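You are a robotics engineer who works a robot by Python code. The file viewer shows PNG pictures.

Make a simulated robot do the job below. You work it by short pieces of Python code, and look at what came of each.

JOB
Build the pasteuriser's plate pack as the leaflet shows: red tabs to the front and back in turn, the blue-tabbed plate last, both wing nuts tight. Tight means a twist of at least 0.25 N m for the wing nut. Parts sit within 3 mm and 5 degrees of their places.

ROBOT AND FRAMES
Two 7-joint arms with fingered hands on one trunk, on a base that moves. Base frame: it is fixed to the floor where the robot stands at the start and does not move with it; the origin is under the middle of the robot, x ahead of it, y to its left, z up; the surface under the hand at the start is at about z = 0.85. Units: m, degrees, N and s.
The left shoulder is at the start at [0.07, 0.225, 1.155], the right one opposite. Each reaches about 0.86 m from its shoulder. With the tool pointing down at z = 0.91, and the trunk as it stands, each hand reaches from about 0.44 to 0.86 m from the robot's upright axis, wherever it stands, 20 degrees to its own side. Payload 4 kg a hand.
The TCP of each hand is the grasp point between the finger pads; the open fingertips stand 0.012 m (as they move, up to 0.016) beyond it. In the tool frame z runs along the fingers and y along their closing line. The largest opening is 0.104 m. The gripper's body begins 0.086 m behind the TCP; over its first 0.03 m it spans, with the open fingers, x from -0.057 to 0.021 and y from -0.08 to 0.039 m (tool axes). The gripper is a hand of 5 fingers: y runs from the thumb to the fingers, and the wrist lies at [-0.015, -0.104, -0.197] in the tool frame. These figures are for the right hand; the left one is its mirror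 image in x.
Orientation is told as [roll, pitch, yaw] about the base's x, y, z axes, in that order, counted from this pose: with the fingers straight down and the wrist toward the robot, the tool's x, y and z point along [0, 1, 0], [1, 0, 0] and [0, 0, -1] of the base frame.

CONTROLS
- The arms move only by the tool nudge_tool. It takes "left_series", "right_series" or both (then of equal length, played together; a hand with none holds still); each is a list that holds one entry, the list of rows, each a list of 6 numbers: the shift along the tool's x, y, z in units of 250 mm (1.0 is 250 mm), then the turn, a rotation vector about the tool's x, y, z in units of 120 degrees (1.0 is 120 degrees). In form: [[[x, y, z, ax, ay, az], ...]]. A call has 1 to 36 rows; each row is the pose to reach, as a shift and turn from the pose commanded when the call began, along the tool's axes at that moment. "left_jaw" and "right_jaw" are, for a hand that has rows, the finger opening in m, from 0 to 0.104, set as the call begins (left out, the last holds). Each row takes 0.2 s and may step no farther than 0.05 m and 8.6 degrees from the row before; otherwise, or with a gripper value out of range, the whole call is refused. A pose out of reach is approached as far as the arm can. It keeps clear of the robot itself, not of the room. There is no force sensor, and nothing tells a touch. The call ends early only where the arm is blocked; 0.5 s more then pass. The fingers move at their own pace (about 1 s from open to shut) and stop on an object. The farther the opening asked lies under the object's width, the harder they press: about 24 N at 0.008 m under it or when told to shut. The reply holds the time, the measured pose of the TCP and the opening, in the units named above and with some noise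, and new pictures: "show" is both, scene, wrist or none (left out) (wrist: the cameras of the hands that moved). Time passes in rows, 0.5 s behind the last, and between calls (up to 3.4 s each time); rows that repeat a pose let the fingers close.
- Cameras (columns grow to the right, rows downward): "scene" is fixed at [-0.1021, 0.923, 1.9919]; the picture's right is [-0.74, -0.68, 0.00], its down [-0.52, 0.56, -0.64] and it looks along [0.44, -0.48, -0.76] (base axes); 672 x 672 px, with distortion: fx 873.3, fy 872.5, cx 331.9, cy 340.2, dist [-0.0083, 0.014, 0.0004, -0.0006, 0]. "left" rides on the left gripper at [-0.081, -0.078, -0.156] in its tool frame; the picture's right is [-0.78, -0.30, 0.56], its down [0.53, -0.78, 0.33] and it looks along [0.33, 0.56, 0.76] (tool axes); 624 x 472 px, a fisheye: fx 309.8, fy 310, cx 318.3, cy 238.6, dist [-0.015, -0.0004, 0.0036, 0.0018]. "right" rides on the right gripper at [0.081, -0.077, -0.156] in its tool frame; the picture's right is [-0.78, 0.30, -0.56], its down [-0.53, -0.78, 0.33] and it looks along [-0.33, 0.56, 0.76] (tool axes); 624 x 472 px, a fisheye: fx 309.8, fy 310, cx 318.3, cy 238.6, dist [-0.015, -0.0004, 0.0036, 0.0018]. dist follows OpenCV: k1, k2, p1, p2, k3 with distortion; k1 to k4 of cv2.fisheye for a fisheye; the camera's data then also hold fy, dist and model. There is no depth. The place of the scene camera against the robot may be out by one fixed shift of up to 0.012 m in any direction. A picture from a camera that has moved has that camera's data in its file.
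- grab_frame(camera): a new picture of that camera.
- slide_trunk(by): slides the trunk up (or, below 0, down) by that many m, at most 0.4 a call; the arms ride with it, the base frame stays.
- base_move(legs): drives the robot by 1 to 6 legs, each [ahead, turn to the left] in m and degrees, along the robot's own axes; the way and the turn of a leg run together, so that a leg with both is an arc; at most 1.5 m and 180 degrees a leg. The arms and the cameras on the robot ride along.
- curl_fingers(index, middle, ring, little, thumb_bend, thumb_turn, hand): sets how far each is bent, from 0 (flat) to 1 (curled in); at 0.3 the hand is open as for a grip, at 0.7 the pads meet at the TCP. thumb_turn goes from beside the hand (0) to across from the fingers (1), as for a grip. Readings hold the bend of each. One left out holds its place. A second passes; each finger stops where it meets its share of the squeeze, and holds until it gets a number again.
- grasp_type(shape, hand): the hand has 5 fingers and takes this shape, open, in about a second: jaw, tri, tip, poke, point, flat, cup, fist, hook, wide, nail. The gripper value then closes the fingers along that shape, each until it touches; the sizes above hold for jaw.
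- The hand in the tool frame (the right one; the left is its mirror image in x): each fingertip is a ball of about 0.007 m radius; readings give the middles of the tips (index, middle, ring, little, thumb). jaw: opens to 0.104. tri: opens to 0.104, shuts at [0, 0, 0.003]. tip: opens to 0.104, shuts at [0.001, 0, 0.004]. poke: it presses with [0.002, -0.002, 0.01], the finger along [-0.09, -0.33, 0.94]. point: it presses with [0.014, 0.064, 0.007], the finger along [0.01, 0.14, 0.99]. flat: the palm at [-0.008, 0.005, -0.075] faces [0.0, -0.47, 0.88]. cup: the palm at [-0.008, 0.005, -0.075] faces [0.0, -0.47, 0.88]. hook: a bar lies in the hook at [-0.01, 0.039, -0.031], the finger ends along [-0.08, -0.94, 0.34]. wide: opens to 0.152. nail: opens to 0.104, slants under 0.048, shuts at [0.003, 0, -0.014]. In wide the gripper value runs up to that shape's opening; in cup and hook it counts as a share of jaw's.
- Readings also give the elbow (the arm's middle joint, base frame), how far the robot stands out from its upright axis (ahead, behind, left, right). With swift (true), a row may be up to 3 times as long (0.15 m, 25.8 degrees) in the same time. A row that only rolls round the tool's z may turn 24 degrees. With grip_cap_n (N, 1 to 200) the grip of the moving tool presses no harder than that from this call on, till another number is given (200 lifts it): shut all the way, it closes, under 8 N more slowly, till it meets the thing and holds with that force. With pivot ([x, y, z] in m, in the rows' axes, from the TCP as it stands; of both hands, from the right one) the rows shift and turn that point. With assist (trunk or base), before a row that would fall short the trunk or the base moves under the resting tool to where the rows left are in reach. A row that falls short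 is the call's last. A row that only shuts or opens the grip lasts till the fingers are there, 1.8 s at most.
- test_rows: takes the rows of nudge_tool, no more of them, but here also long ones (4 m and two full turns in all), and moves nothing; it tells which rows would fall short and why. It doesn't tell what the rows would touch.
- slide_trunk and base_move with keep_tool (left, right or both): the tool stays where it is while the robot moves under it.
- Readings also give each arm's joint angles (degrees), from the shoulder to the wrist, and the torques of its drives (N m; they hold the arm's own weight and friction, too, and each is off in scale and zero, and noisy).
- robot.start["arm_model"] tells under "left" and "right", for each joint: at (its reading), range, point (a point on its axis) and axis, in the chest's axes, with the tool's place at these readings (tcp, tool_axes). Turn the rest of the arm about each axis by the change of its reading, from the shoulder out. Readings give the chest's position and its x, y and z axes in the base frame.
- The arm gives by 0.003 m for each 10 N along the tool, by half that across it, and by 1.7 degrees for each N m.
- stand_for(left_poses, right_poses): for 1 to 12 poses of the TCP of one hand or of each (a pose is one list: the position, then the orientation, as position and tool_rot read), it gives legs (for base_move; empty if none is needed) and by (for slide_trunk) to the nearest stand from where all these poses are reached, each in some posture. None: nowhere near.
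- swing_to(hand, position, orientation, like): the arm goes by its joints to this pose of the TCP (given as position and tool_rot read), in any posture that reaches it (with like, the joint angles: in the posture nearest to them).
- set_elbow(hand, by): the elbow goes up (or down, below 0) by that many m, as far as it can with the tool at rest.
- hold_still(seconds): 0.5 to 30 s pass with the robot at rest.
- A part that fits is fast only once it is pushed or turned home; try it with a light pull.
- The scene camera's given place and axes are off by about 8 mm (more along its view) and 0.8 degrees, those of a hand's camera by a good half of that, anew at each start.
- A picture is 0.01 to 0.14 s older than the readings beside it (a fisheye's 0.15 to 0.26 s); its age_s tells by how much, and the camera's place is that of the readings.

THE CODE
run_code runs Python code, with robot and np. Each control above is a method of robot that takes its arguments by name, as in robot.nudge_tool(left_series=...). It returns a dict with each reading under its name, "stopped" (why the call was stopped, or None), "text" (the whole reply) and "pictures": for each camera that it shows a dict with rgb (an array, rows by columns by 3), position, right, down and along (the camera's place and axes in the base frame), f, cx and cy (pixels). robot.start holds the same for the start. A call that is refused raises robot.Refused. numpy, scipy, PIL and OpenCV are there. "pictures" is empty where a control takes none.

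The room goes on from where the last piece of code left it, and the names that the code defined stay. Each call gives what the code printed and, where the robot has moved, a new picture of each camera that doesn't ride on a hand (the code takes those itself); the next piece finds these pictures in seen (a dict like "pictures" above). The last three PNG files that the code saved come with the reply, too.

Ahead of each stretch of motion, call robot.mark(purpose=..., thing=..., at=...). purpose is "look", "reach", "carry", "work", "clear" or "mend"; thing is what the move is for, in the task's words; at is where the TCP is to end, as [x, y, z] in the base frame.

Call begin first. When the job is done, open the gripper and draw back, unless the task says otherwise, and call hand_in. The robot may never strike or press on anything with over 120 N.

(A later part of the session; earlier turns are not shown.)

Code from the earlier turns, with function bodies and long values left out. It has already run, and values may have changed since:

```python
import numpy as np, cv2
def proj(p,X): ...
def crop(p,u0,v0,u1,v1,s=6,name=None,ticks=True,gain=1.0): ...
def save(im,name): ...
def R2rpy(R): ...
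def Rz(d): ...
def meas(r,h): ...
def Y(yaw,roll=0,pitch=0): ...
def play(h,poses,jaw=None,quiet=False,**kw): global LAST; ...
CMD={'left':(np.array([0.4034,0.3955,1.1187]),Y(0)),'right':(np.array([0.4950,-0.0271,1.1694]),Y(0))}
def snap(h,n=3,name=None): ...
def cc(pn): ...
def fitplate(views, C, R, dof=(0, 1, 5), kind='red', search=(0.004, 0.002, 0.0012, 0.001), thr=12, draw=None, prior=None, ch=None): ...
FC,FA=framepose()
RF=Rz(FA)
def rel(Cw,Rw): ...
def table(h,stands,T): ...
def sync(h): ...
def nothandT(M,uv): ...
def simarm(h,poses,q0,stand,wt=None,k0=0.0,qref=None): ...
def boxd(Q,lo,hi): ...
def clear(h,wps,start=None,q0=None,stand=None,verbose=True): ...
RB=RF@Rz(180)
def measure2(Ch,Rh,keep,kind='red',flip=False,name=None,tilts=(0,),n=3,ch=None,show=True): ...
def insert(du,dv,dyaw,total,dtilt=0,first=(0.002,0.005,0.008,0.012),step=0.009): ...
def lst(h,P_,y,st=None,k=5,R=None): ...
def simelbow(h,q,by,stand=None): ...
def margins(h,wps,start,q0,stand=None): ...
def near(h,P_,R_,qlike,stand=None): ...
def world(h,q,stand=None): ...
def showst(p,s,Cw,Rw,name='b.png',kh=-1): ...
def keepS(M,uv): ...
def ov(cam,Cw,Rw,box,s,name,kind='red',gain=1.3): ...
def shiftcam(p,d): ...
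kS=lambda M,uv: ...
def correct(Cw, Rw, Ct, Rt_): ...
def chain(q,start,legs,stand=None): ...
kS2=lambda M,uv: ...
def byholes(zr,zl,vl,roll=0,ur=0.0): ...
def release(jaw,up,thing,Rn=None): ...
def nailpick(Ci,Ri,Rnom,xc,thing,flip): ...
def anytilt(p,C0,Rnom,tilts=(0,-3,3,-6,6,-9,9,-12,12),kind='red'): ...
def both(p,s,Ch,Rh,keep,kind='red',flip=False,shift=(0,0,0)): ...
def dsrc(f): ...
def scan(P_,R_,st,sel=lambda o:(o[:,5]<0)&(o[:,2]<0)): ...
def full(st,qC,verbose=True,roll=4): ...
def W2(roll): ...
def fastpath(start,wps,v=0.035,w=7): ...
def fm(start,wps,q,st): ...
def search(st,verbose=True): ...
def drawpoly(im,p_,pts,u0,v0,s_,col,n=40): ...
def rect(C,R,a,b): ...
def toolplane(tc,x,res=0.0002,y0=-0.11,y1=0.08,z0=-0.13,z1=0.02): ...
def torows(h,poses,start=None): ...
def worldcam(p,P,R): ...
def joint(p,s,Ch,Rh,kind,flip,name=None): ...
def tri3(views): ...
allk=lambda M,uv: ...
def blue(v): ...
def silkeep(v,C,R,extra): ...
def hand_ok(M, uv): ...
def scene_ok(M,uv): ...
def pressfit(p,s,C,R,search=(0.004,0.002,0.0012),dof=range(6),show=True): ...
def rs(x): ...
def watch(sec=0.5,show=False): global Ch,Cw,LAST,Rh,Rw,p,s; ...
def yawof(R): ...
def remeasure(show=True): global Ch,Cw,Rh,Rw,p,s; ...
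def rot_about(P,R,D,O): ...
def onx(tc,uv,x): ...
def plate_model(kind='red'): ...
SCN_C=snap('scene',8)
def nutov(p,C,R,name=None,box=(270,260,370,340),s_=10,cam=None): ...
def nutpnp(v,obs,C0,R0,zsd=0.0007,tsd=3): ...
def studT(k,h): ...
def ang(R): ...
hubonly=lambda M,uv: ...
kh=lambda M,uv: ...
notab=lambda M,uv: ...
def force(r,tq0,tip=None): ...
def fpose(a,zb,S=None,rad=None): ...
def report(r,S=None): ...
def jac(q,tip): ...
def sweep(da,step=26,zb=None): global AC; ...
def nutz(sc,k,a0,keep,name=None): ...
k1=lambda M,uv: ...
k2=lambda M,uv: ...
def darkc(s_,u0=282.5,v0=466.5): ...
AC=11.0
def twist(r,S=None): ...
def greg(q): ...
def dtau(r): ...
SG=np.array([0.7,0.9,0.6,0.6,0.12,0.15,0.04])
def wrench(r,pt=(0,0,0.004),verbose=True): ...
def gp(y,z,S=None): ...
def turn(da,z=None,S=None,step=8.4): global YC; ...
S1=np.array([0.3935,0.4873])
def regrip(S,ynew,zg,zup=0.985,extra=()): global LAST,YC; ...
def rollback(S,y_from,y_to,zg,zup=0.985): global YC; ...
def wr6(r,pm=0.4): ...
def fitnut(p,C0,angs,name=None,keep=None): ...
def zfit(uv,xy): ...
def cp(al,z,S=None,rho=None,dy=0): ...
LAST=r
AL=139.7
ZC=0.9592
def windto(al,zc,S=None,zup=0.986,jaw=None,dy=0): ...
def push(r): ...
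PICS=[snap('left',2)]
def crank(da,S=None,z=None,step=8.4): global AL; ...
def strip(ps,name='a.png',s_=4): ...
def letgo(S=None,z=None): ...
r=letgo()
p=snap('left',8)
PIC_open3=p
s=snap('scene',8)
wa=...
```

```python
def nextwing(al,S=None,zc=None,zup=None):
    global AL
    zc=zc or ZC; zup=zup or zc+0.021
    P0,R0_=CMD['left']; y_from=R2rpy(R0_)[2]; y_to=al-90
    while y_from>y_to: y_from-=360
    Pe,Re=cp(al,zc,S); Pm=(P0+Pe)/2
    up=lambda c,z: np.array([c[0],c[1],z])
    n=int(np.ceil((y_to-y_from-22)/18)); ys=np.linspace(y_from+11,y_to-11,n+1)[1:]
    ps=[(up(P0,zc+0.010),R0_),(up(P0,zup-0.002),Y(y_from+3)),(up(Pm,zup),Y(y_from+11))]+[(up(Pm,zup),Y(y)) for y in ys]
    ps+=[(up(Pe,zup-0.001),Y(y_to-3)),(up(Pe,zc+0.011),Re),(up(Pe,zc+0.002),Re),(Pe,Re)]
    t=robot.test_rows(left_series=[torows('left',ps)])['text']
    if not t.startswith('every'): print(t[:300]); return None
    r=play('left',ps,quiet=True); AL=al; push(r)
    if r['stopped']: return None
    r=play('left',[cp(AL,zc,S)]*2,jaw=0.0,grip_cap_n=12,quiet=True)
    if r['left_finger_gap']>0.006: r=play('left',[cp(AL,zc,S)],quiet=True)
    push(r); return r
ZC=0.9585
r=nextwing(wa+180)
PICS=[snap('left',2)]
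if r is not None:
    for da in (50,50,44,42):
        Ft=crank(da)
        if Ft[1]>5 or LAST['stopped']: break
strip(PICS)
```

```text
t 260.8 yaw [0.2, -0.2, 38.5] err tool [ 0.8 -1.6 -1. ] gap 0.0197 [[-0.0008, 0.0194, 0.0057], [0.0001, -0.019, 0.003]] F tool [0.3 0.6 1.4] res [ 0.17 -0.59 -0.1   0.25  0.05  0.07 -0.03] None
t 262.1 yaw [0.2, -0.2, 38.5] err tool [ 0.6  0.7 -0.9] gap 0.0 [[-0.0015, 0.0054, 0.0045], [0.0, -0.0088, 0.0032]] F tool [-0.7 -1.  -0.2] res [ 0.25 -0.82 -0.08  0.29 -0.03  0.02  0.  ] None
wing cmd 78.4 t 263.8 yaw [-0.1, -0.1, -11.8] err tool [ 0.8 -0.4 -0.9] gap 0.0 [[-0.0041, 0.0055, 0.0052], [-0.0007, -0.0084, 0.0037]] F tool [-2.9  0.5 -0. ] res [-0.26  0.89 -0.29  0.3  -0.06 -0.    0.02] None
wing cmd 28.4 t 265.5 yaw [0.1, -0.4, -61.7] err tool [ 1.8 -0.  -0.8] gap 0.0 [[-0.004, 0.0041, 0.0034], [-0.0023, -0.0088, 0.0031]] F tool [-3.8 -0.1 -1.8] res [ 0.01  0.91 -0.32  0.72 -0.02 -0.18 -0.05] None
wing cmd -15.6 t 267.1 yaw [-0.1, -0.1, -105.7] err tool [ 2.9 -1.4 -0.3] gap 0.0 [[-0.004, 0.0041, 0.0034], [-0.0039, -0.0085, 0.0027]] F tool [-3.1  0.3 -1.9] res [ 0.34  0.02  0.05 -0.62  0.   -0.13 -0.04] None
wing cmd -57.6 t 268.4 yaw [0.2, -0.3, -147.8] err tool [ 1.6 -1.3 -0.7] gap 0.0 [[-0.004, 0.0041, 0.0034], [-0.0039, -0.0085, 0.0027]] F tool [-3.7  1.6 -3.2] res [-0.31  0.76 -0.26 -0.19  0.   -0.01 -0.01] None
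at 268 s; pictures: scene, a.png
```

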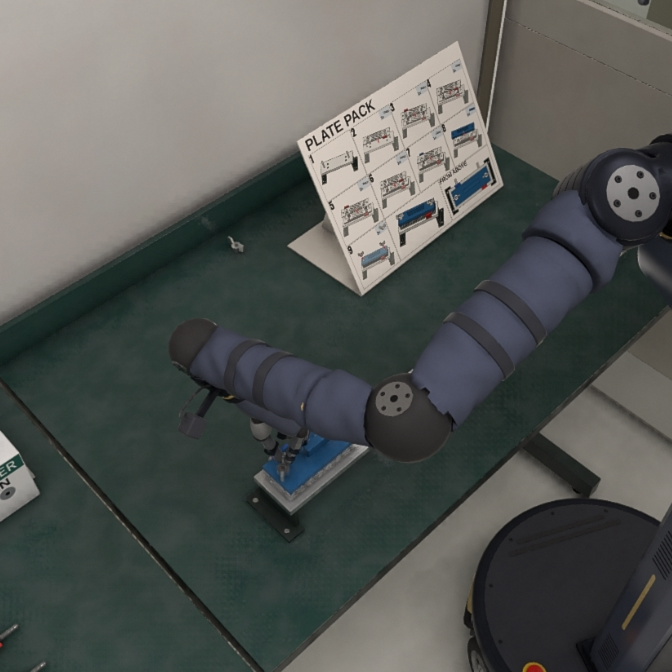

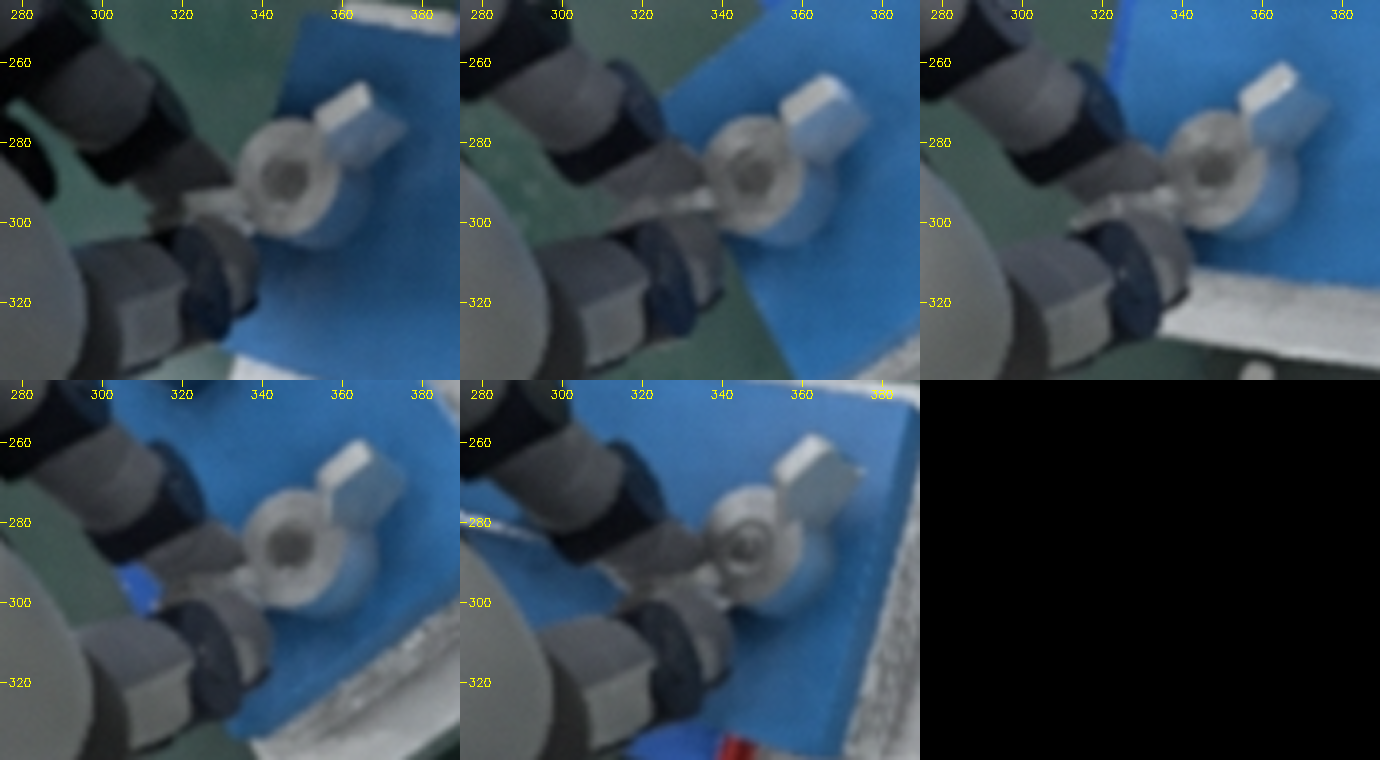

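```python
r=letgo()
p=snap('left',8); PIC_open4=p; s=snap('scene',12)
Ci,wa=fitnut(p,np.array([-0.0150,0.001,LAST['left_position'][2]-0.940]),(AL,AL+6,AL+12),None,keep=lambda M,uv: np.hypot(M[:,0],M[:,1])>0.006)
print(nutz(cc(s),1,wa,lambda M,uv:(M[:,2]<0.02)&(np.hypot(M[:,0],M[:,1])>0.006)))
leftpart=lambda M,uv: (uv[:,1]>463)&(uv[:,0]<322)&((np.abs(M[:,0])>0.0999)|(np.abs(M[:,1])>0.0289))&~((uv[:,0]>266)&(uv[:,1]<470)&(uv[:,0]<292))
for nm,v in (('before',SCN_C),('now',s)):
    scb=blue(cc(v)); Cp0=FC+RF@[-0.0005,0,0]+[0,0,0.031]
    Cp,Rp,info=fitplate([(scb,silkeep(scb,Cp0,RB,leftpart))],Cp0,RB,dof=(0,1),kind='box',search=(0.002,0.001),thr=6,ch=0); print(nm,rel(Cp,Rp@Rz(180)),info)
a=crop(PIC_open3,315,240,395,320,9,gain=1.7); b=crop(p,315,240,395,320,9,gain=1.7); save(np.hstack([a,b]),'a.png')
a=crop(SCN_C,250,445,310,520,11,gain=1.4); b=crop(s,250,445,310,520,11,gain=1.4); save(np.hstack([a,b]),'b.png')
```

```text
t 270.0 yaw [0.0, -0.2, -147.6] err tool [ 0.5 -0.2 -0.9] gap 0.0225 [[0.0, 0.0175, 0.0039], [-0.0004, -0.0191, 0.0034]] F tool [-0.1  0.1  0.3] res [-0.11 -0.05  0.04  0.1   0.    0.01  0.  ] None
nut in tool [-14.8  -0.1  19.4] wings -49.1 42 0.13
(np.float64(-12.89), 30, 0.06, array([0.16, 0.  , 0.  , 0.  ]))
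before right hole-tip [ -2.69  -0.34 -11.  ] left hole-tip [ -2.69  -0.34 -11.  ] rot [ 0.  0. -0.] {'n': 32, 'med': 0.16, 'sd': array([0.48, 0.52]), 'bias': array([-0.,  0.,  0.,  0.])}
now right hole-tip [ -1.18   0.22 -11.  ] left hole-tip [ -1.18   0.22 -11.  ] rot [ 0.  0. -0.] {'n': 40, 'med': 0.07, 'sd': array([0.2 , 0.23]), 'bias': array([0., 0., 0., 0.])}
at 270 s; pictures: scene, a.png, b.png
```

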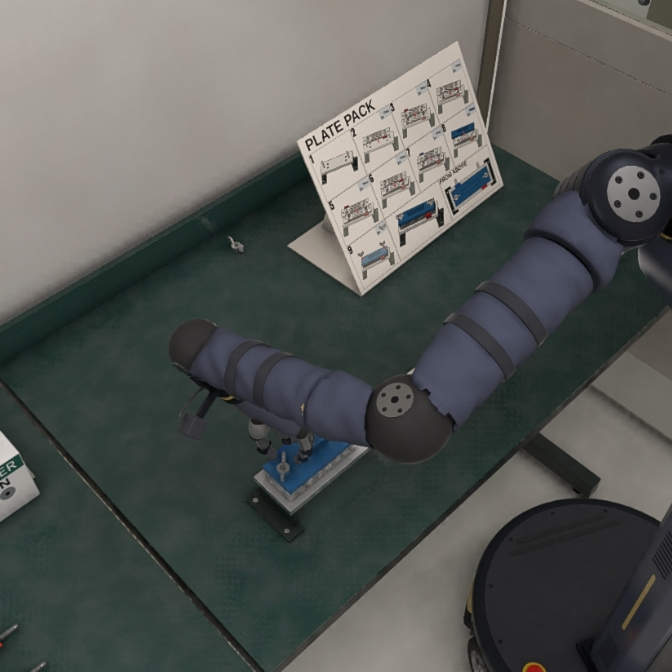

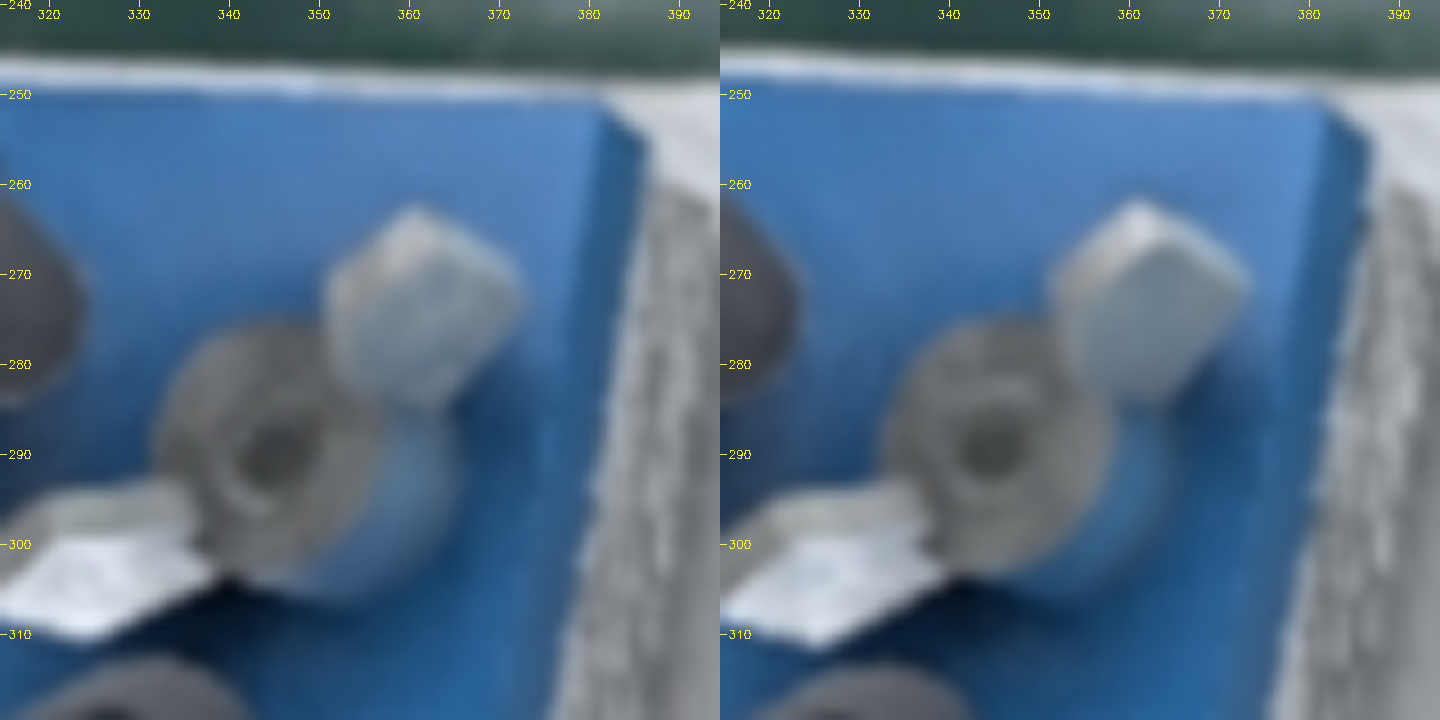

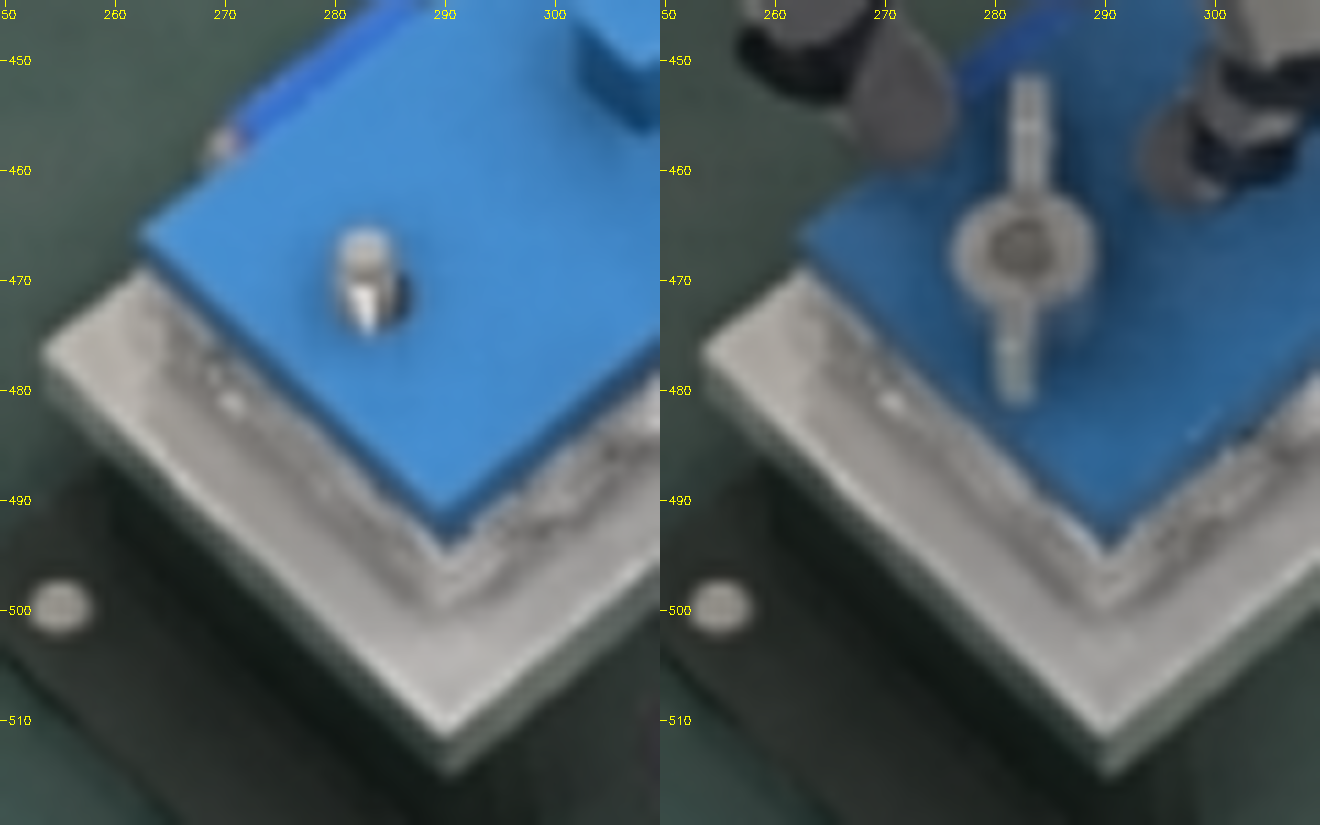

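```python
P0,R0_=CMD['left']; RS=R0_.copy()
TIP=np.array([0.0,0.0272,0.004]); RAD=0.0160; ZB=0.9562
tp=P0+R0_@np.array(LAST['left_fingertips'][0]); a0=np.degrees(np.arctan2(*(tp[:2]-S1)[::-1])); print(a0,np.linalg.norm(tp[:2]-S1))
def srep(r,S=None):
    S=S1 if S is None else S
    P_,R_=meas(r,'left'); tip=np.array(r['left_fingertips'][0]); tp=P_+R_@tip; d=tp[:2]-S
    Jv,Jw=jac(r['left_joint angles'],tip); F,*_=np.linalg.lstsq(Jv/SG[:,None],dtau(r)/SG,rcond=None); et=np.array([d[1],-d[0]])/np.linalg.norm(d)
    print('t',r['time'],'cmd',round((AC+180)%360-180),'tip angle',round(np.degrees(np.arctan2(d[1],d[0]))),'r',round(np.linalg.norm(d)*1000,1),'z',round(tp[2],4),'give',((tip-TIP)*1000).round(1),'push',round(float(F[:2]@et),1),'F',F.round(1),r['stopped'])
    PICS.append(snap('left',1)); return float(F[:2]@et),np.linalg.norm(tip-TIP)
def spin(da,S=None,step=30,**kw):
    global AC
    n=int(np.ceil(da/step)); As=AC-da*np.arange(1,n+1)/n; AC=As[-1]
    r=play('left',[fpose(a,ZB,S) for a in As],quiet=True,**kw); return srep(r,S)
t=robot.test_rows(left_series=[torows('left',[fpose(a,ZB) for a in np.arange(-110,-500,-30)])])['text']; print(t[:120])
PICS=[]
if t.startswith('every'):
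    AC=-125.0
    r=play('left',[(P0+[0,0,0.001],RS),(P0+[0,0,0.0015],RS),fpose(-108,ZB,rad=0.024),fpose(AC,ZB,rad=0.02)],jaw=0.04,quiet=True); srep(r); print(r['left_finger_gap'],r['left_fingertips'])
    TIP=(TIP+np.array(r['left_fingertips'][0]))/2
    if r['left_finger_gap']>0.036:
        ps_,gv=spin(71+150)
    save(np.hstack([crop(q,230,200,390,340,4,gain=1.6) for q in PICS]),'a.png')
    s=snap('scene',4); crop(s,245,430,325,500,11,'b.png',gain=1.4)
```

```text
-107.37160593720206 0.023559286916203542
every row is in reach
left fingertips at the last pose, as now bent (base frame): [[0.396, 0.478, 0.957], [0.419, 0.483,
t 271.8 cmd -125 tip angle -128 r 19.9 z 0.9575 give [ 0.  -0.7 -0.8] push -0.4 F [ 0.4 -0.1 -0.6] None
0.0389 [[0.0, 0.0265, 0.0032], [0.0086, -0.0038, -0.0469], [0.0249, -0.0071, -0.0555], [0.0369, -0.008, -0.0625], [0.0003, -0.0291, 0.0032]]
t 273.9 cmd 14 tip angle 24 r 21.4 z 0.9554 give [-0.3 -5.4  0.2] push 1.7 F [ 0.2 -1.8 -0.7] None
at 274 s; pictures: scene, a.png, b.png
```

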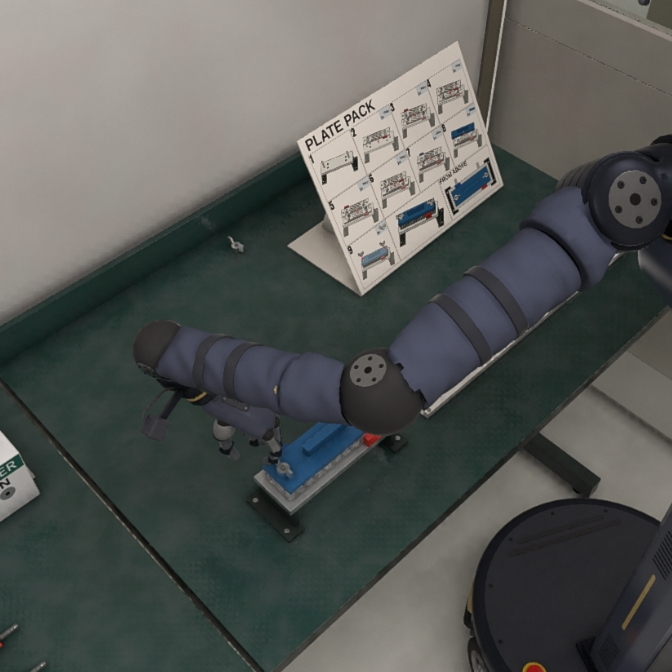

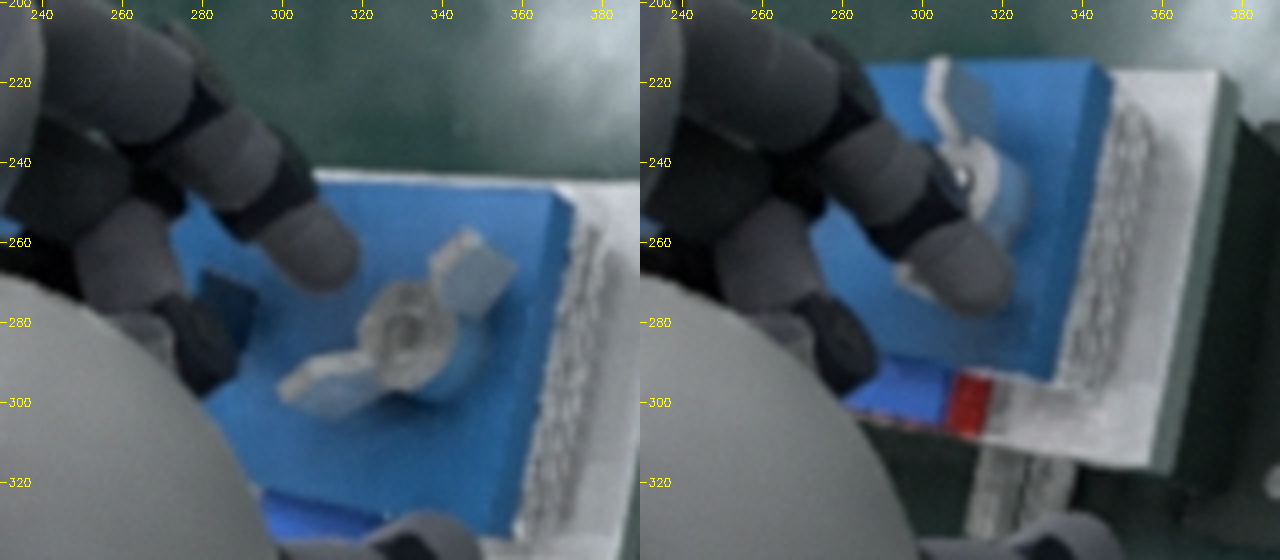

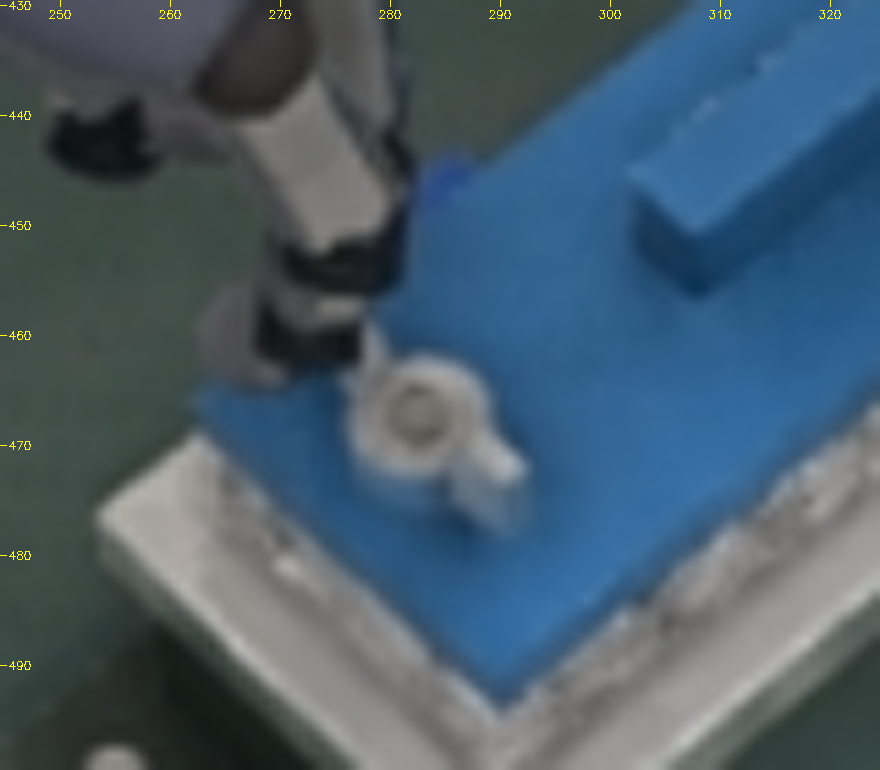

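```python
RAD=0.0150; PICS=[]
for da in (110,110):
    ps_,gv=spin(da)
    if ps_>3.5 or gv>0.008: break
save(np.hstack([crop(q,230,200,390,340,4,gain=1.6) for q in PICS]),'a.png')
s=snap('scene',4); crop(s,245,430,325,500,11,'b.png',gain=1.4)
```

```text
t 275.3 cmd -96 tip angle -94 r 17.2 z 0.9564 give [0.7 2.9 1. ] push 3.4 F [-3.5 -0.4 -1.5] None
t 276.6 cmd 154 tip angle -180 r 15.4 z 0.9567 give [1.5 5.  0.7] push 4.2 F [-0.7  4.1 -1.8] None
at 277 s; pictures: scene, a.png, b.png
```

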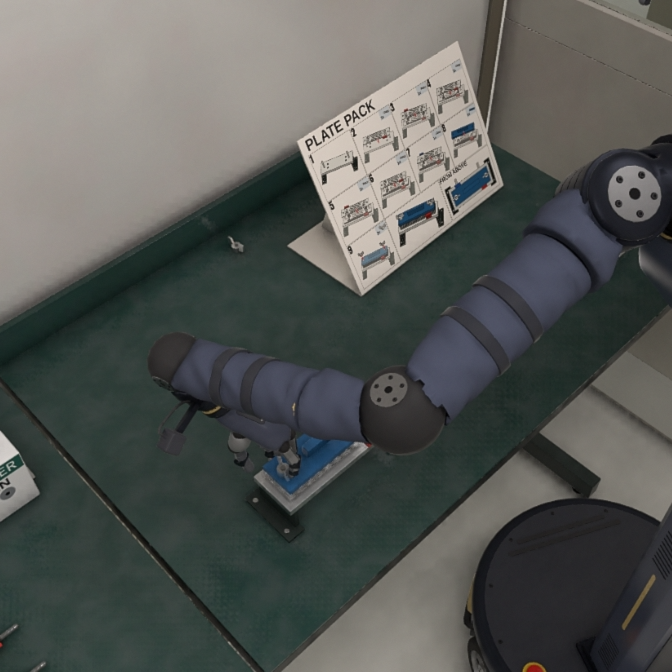

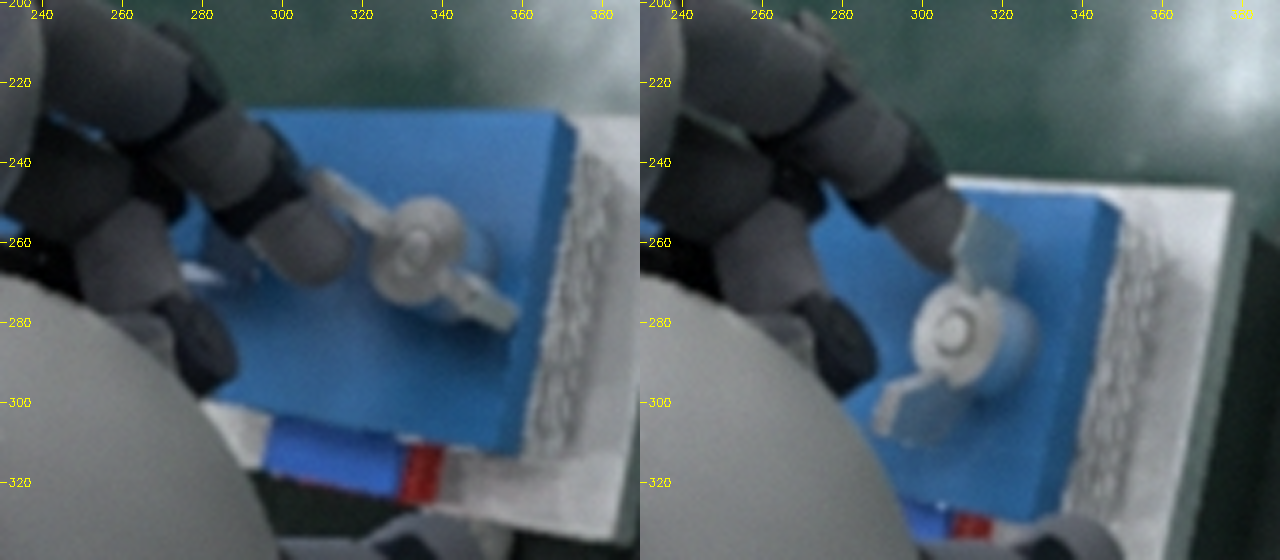

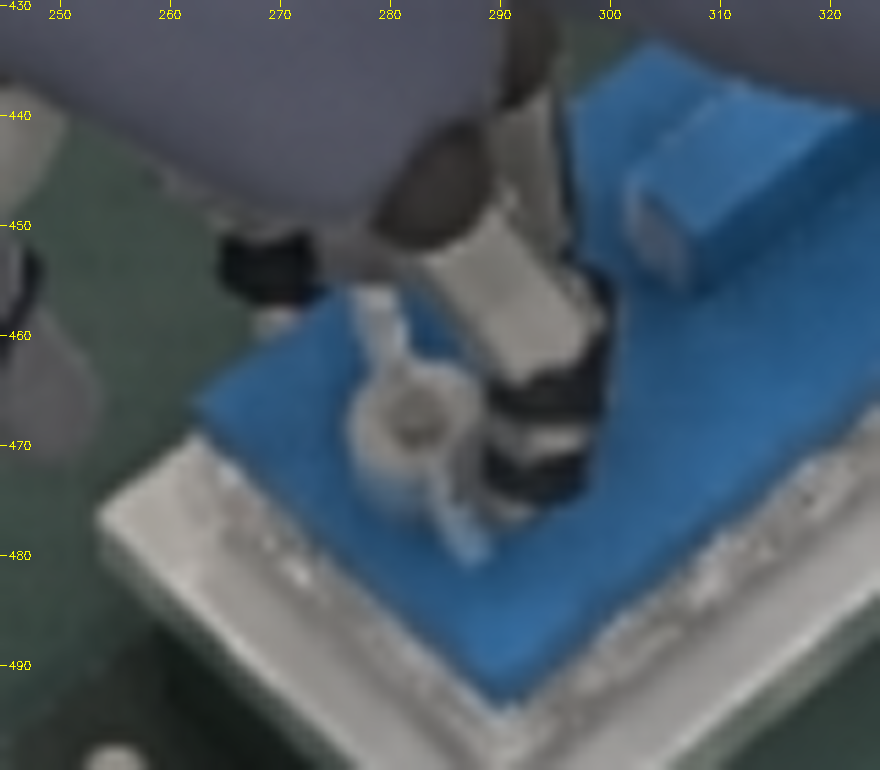

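```python
PICS=[]
ps_,gv=spin(55)
if ps_<5 and gv<0.008: ps_,gv=spin(70)
save(np.hstack([crop(q,230,200,390,340,4,gain=1.6) for q in PICS]),'a.png')
s=snap('scene',4); crop(s,245,430,325,500,11,'b.png',gain=1.4)
```

```text
t 278.0 cmd 99 tip angle 161 r 14.8 z 0.9553 give [0.3 8.6 2. ] push 11.0 F [9.1 8.5 0.4] None
at 278 s; pictures: scene, a.png, b.png
```

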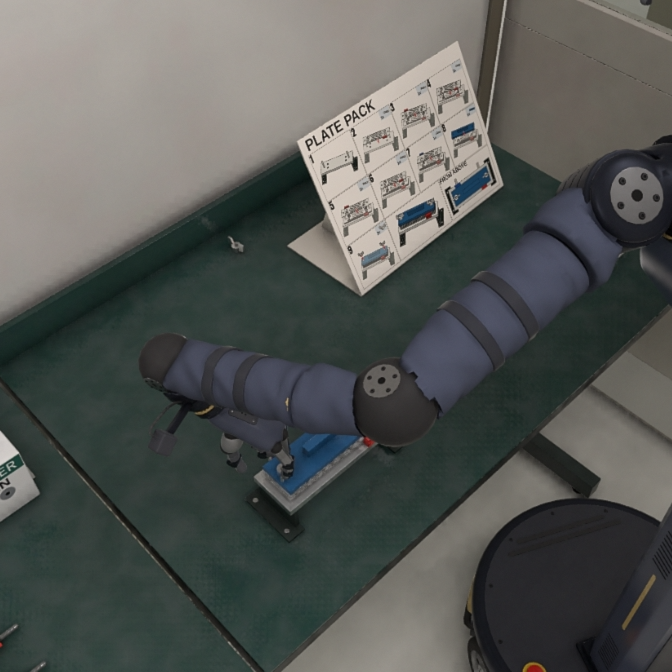

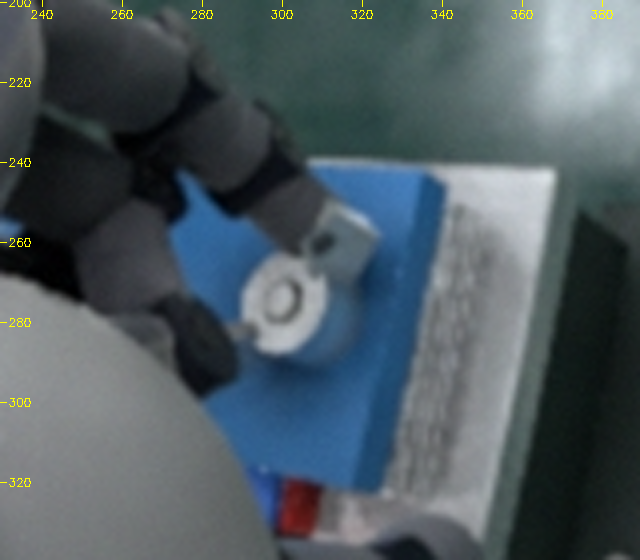

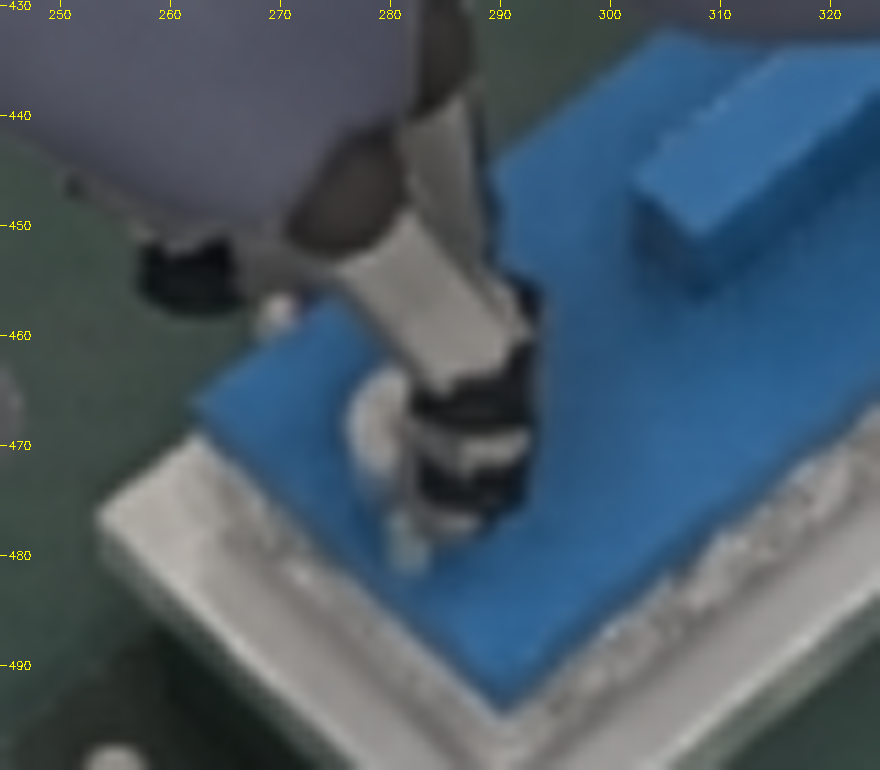

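```python
import inspect
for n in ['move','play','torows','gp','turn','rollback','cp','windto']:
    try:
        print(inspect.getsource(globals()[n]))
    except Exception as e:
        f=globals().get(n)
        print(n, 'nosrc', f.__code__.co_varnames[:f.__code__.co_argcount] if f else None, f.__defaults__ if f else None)
p=snap('left',3); sc=snap('scene',3)
from PIL import Image
Image.fromarray(np.clip(p['rgb'],0,255).astype('uint8')).resize((1248,944),Image.LANCZOS).save('hl.png')
Image.fromarray(np.clip(sc['rgb'],0,255).astype('uint8')).resize((1344,1344),Image.LANCZOS).save('sc.png')
print(SG)
```

```text
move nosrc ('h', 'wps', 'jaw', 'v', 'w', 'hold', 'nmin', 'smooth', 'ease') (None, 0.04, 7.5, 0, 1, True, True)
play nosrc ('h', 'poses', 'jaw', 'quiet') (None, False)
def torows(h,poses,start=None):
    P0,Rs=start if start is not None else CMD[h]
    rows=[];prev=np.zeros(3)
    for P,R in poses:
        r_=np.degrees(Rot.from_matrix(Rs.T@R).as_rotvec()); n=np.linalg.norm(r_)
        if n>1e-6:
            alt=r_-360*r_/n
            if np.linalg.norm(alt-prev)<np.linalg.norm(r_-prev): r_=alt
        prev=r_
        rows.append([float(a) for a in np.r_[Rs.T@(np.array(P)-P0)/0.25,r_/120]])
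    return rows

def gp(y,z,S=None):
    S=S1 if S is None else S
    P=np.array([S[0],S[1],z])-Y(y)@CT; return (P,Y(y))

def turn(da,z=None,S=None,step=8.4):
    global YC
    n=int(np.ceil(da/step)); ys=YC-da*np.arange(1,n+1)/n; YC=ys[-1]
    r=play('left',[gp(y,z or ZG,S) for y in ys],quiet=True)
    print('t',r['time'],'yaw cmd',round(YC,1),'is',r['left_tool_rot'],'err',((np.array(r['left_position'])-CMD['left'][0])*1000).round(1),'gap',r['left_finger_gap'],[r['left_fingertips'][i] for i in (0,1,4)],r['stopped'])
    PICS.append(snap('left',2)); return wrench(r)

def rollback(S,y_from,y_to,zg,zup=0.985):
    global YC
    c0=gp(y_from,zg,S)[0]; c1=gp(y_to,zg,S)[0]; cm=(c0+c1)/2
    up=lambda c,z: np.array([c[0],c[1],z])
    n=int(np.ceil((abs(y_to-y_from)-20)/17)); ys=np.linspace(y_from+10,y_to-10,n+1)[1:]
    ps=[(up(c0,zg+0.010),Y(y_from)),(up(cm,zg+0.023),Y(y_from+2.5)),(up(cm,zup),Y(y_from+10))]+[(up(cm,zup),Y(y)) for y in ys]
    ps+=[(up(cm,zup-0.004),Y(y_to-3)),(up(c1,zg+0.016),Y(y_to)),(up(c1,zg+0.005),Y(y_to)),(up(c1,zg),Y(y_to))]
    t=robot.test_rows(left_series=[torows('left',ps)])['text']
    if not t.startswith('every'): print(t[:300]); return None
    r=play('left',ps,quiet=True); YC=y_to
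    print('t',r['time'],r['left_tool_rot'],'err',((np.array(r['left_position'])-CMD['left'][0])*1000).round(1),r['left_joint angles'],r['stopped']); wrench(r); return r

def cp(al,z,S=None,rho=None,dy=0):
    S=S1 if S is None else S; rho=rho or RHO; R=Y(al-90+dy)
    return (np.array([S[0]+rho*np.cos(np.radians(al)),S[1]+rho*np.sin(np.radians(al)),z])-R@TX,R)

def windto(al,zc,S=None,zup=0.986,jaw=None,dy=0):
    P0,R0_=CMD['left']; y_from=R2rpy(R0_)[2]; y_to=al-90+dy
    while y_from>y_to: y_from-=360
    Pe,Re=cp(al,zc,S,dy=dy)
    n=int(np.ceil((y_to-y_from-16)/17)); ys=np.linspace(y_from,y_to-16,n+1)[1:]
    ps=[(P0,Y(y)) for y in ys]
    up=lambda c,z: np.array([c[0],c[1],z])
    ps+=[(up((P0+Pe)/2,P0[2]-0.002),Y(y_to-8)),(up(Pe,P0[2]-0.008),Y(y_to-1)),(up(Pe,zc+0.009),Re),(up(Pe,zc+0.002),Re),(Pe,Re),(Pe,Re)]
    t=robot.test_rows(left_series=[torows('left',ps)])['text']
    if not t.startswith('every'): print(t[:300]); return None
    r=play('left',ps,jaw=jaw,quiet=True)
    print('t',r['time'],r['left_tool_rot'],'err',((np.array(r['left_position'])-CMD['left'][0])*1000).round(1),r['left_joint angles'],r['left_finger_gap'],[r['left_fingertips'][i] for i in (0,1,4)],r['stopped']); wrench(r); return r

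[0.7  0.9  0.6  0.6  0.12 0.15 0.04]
at 279 s; pictures: hl.png, sc.png
```

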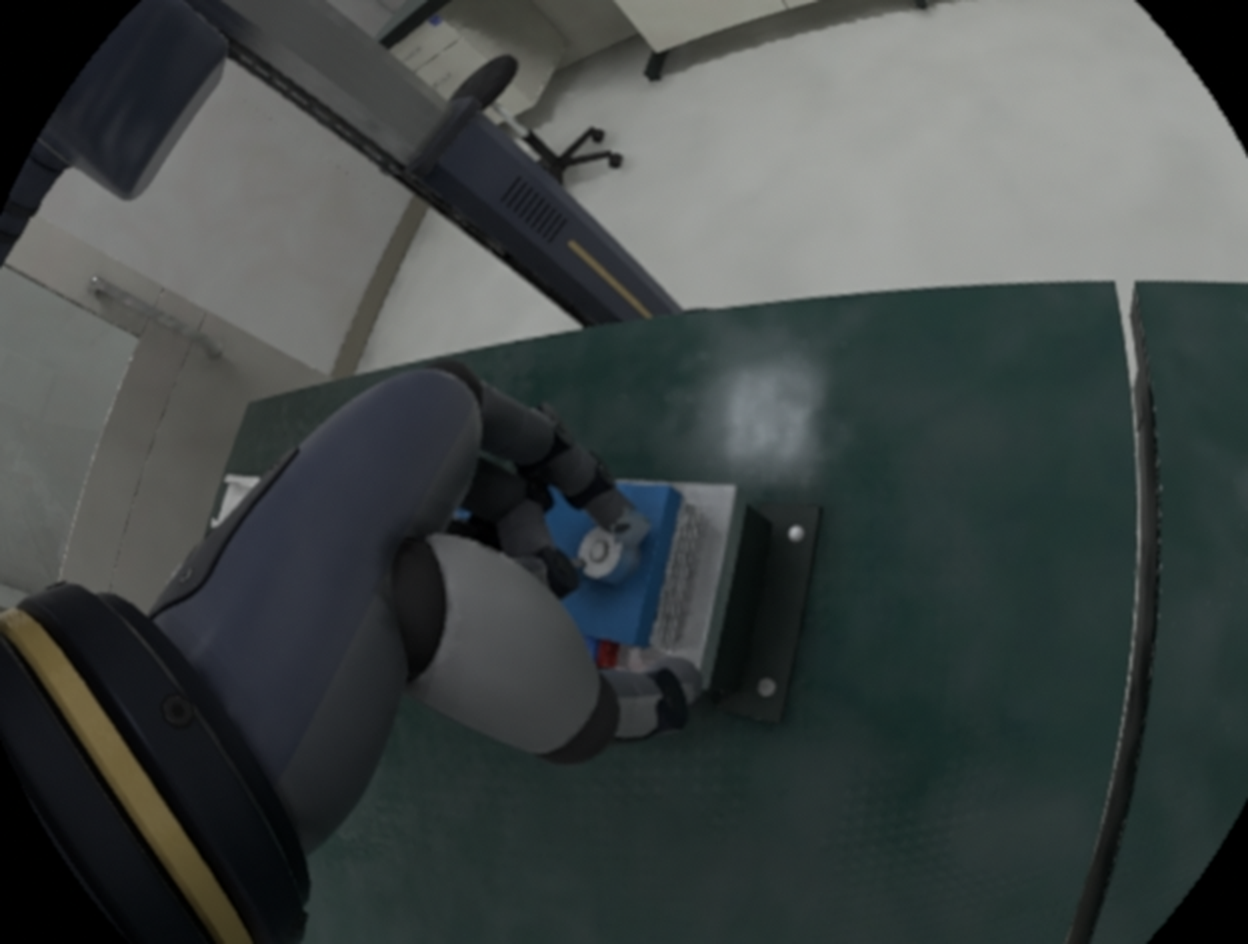

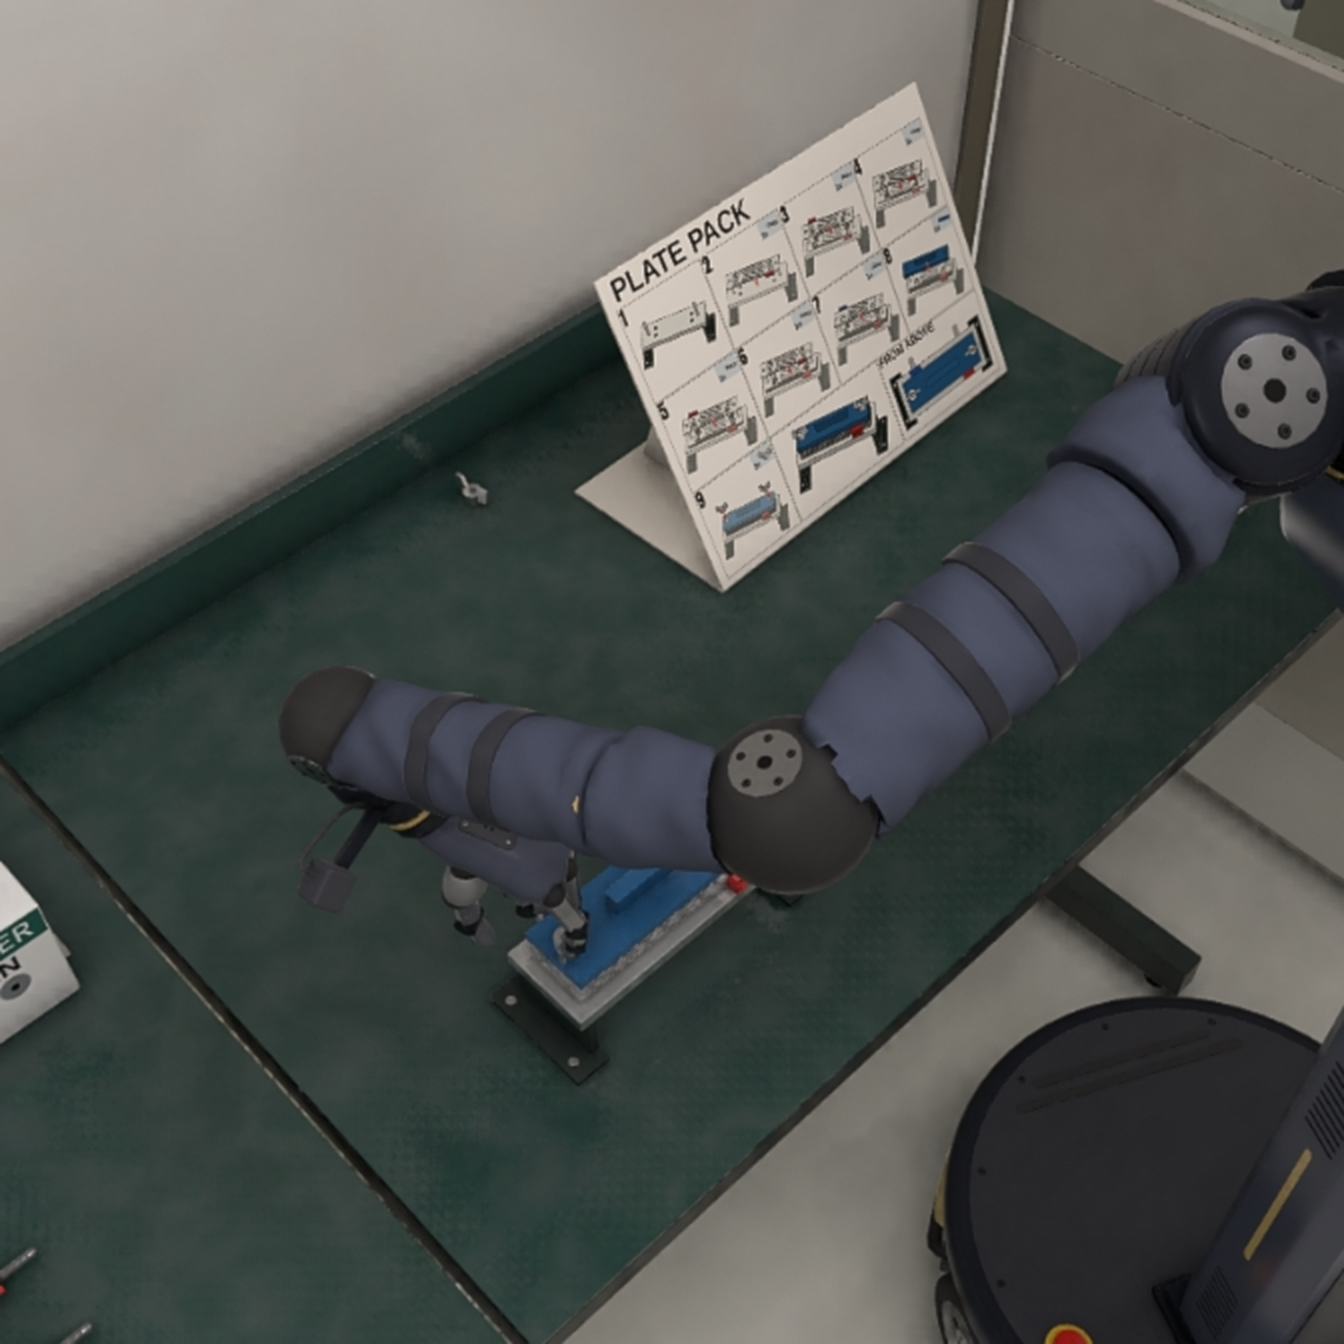

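```python
def tipstate(r,S):
    P_,R_=meas(r,'left'); tip=np.array(r['left_fingertips'][0]); tp=P_+R_@tip; d=tp[:2]-S
    Jv,Jw=jac(r['left_joint angles'],tip); F,*_=np.linalg.lstsq(Jv/SG[:,None],dtau(r)/SG,rcond=None)
    tq=F[0]*d[1]-F[1]*d[0]
    print('t',r['time'],'tip angle',round(np.degrees(np.arctan2(d[1],d[0])),1),'r',round(np.linalg.norm(d)*1000,1),'z',round(tp[2],4),'give',((tip-TIP)*1000).round(1),'arm err',((P_-CMD['left'][0])*1000).round(1),'F',F.round(1),'twist %.3f'%tq,'res',(dtau(r)-Jv@F).round(2),r['stopped'])
    return tq,d,F
def shove(dist,dirdeg,S,n=2,**kw):
    P0,R0_=CMD['left']; u=np.array([np.cos(np.radians(dirdeg)),np.sin(np.radians(dirdeg)),0])
    r=play('left',[(P0+u*dist*(i+1)/n,R0_) for i in range(n)],quiet=True,**kw)
    o=tipstate(r,S); PICS.append(snap('left',3)); return o
PICS=[snap('left',3)]
tipstate(LAST,S1)
robot.mark(purpose='work',thing='wing nut on the left stud',at=[0.418,0.520,0.96])
o=shove(0.005,42,S1,jaw=0.04,grip_cap_n=40)
def zoomnut(ps,S,name,sz=70,k=5):
    ims=[]
    for p in ps:
        uv=np.array(proj(p,np.array([S[0],S[1],0.955]))).ravel(); x,y=int(uv[0]),int(uv[1])
        a=np.clip(p['rgb'][max(0,y-sz):y+sz,max(0,x-sz):x+sz]*1.5,0,255).astype('uint8'); ims.append(np.array(Image.fromarray(a).resize((2*sz*k,2*sz*k),Image.BICUBIC)))
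    Image.fromarray(np.hstack(ims)).save(name)
zoomnut(PICS,S1,'z.png')
```

```text
t 278.0 tip angle 161.4 r 14.8 z 0.9553 give [0.3 8.6 2. ] arm err [-4.7 -5.   0.7] F [9.1 8.5 0.4] twist 0.163 res [-1.51  0.84  0.13 -1.1   0.08  0.02 -0.03] None
t 279.6 tip angle 133.6 r 14.8 z 0.957 give [0.  4.4 0.3] arm err [-7.9 -5.   0.7] F [17.6 12.1  3.2] twist 0.313 res [-2.34  1.88 -0.23 -1.38  0.11  0.03 -0.05] None
at 280 s; pictures: scene, z.png
```

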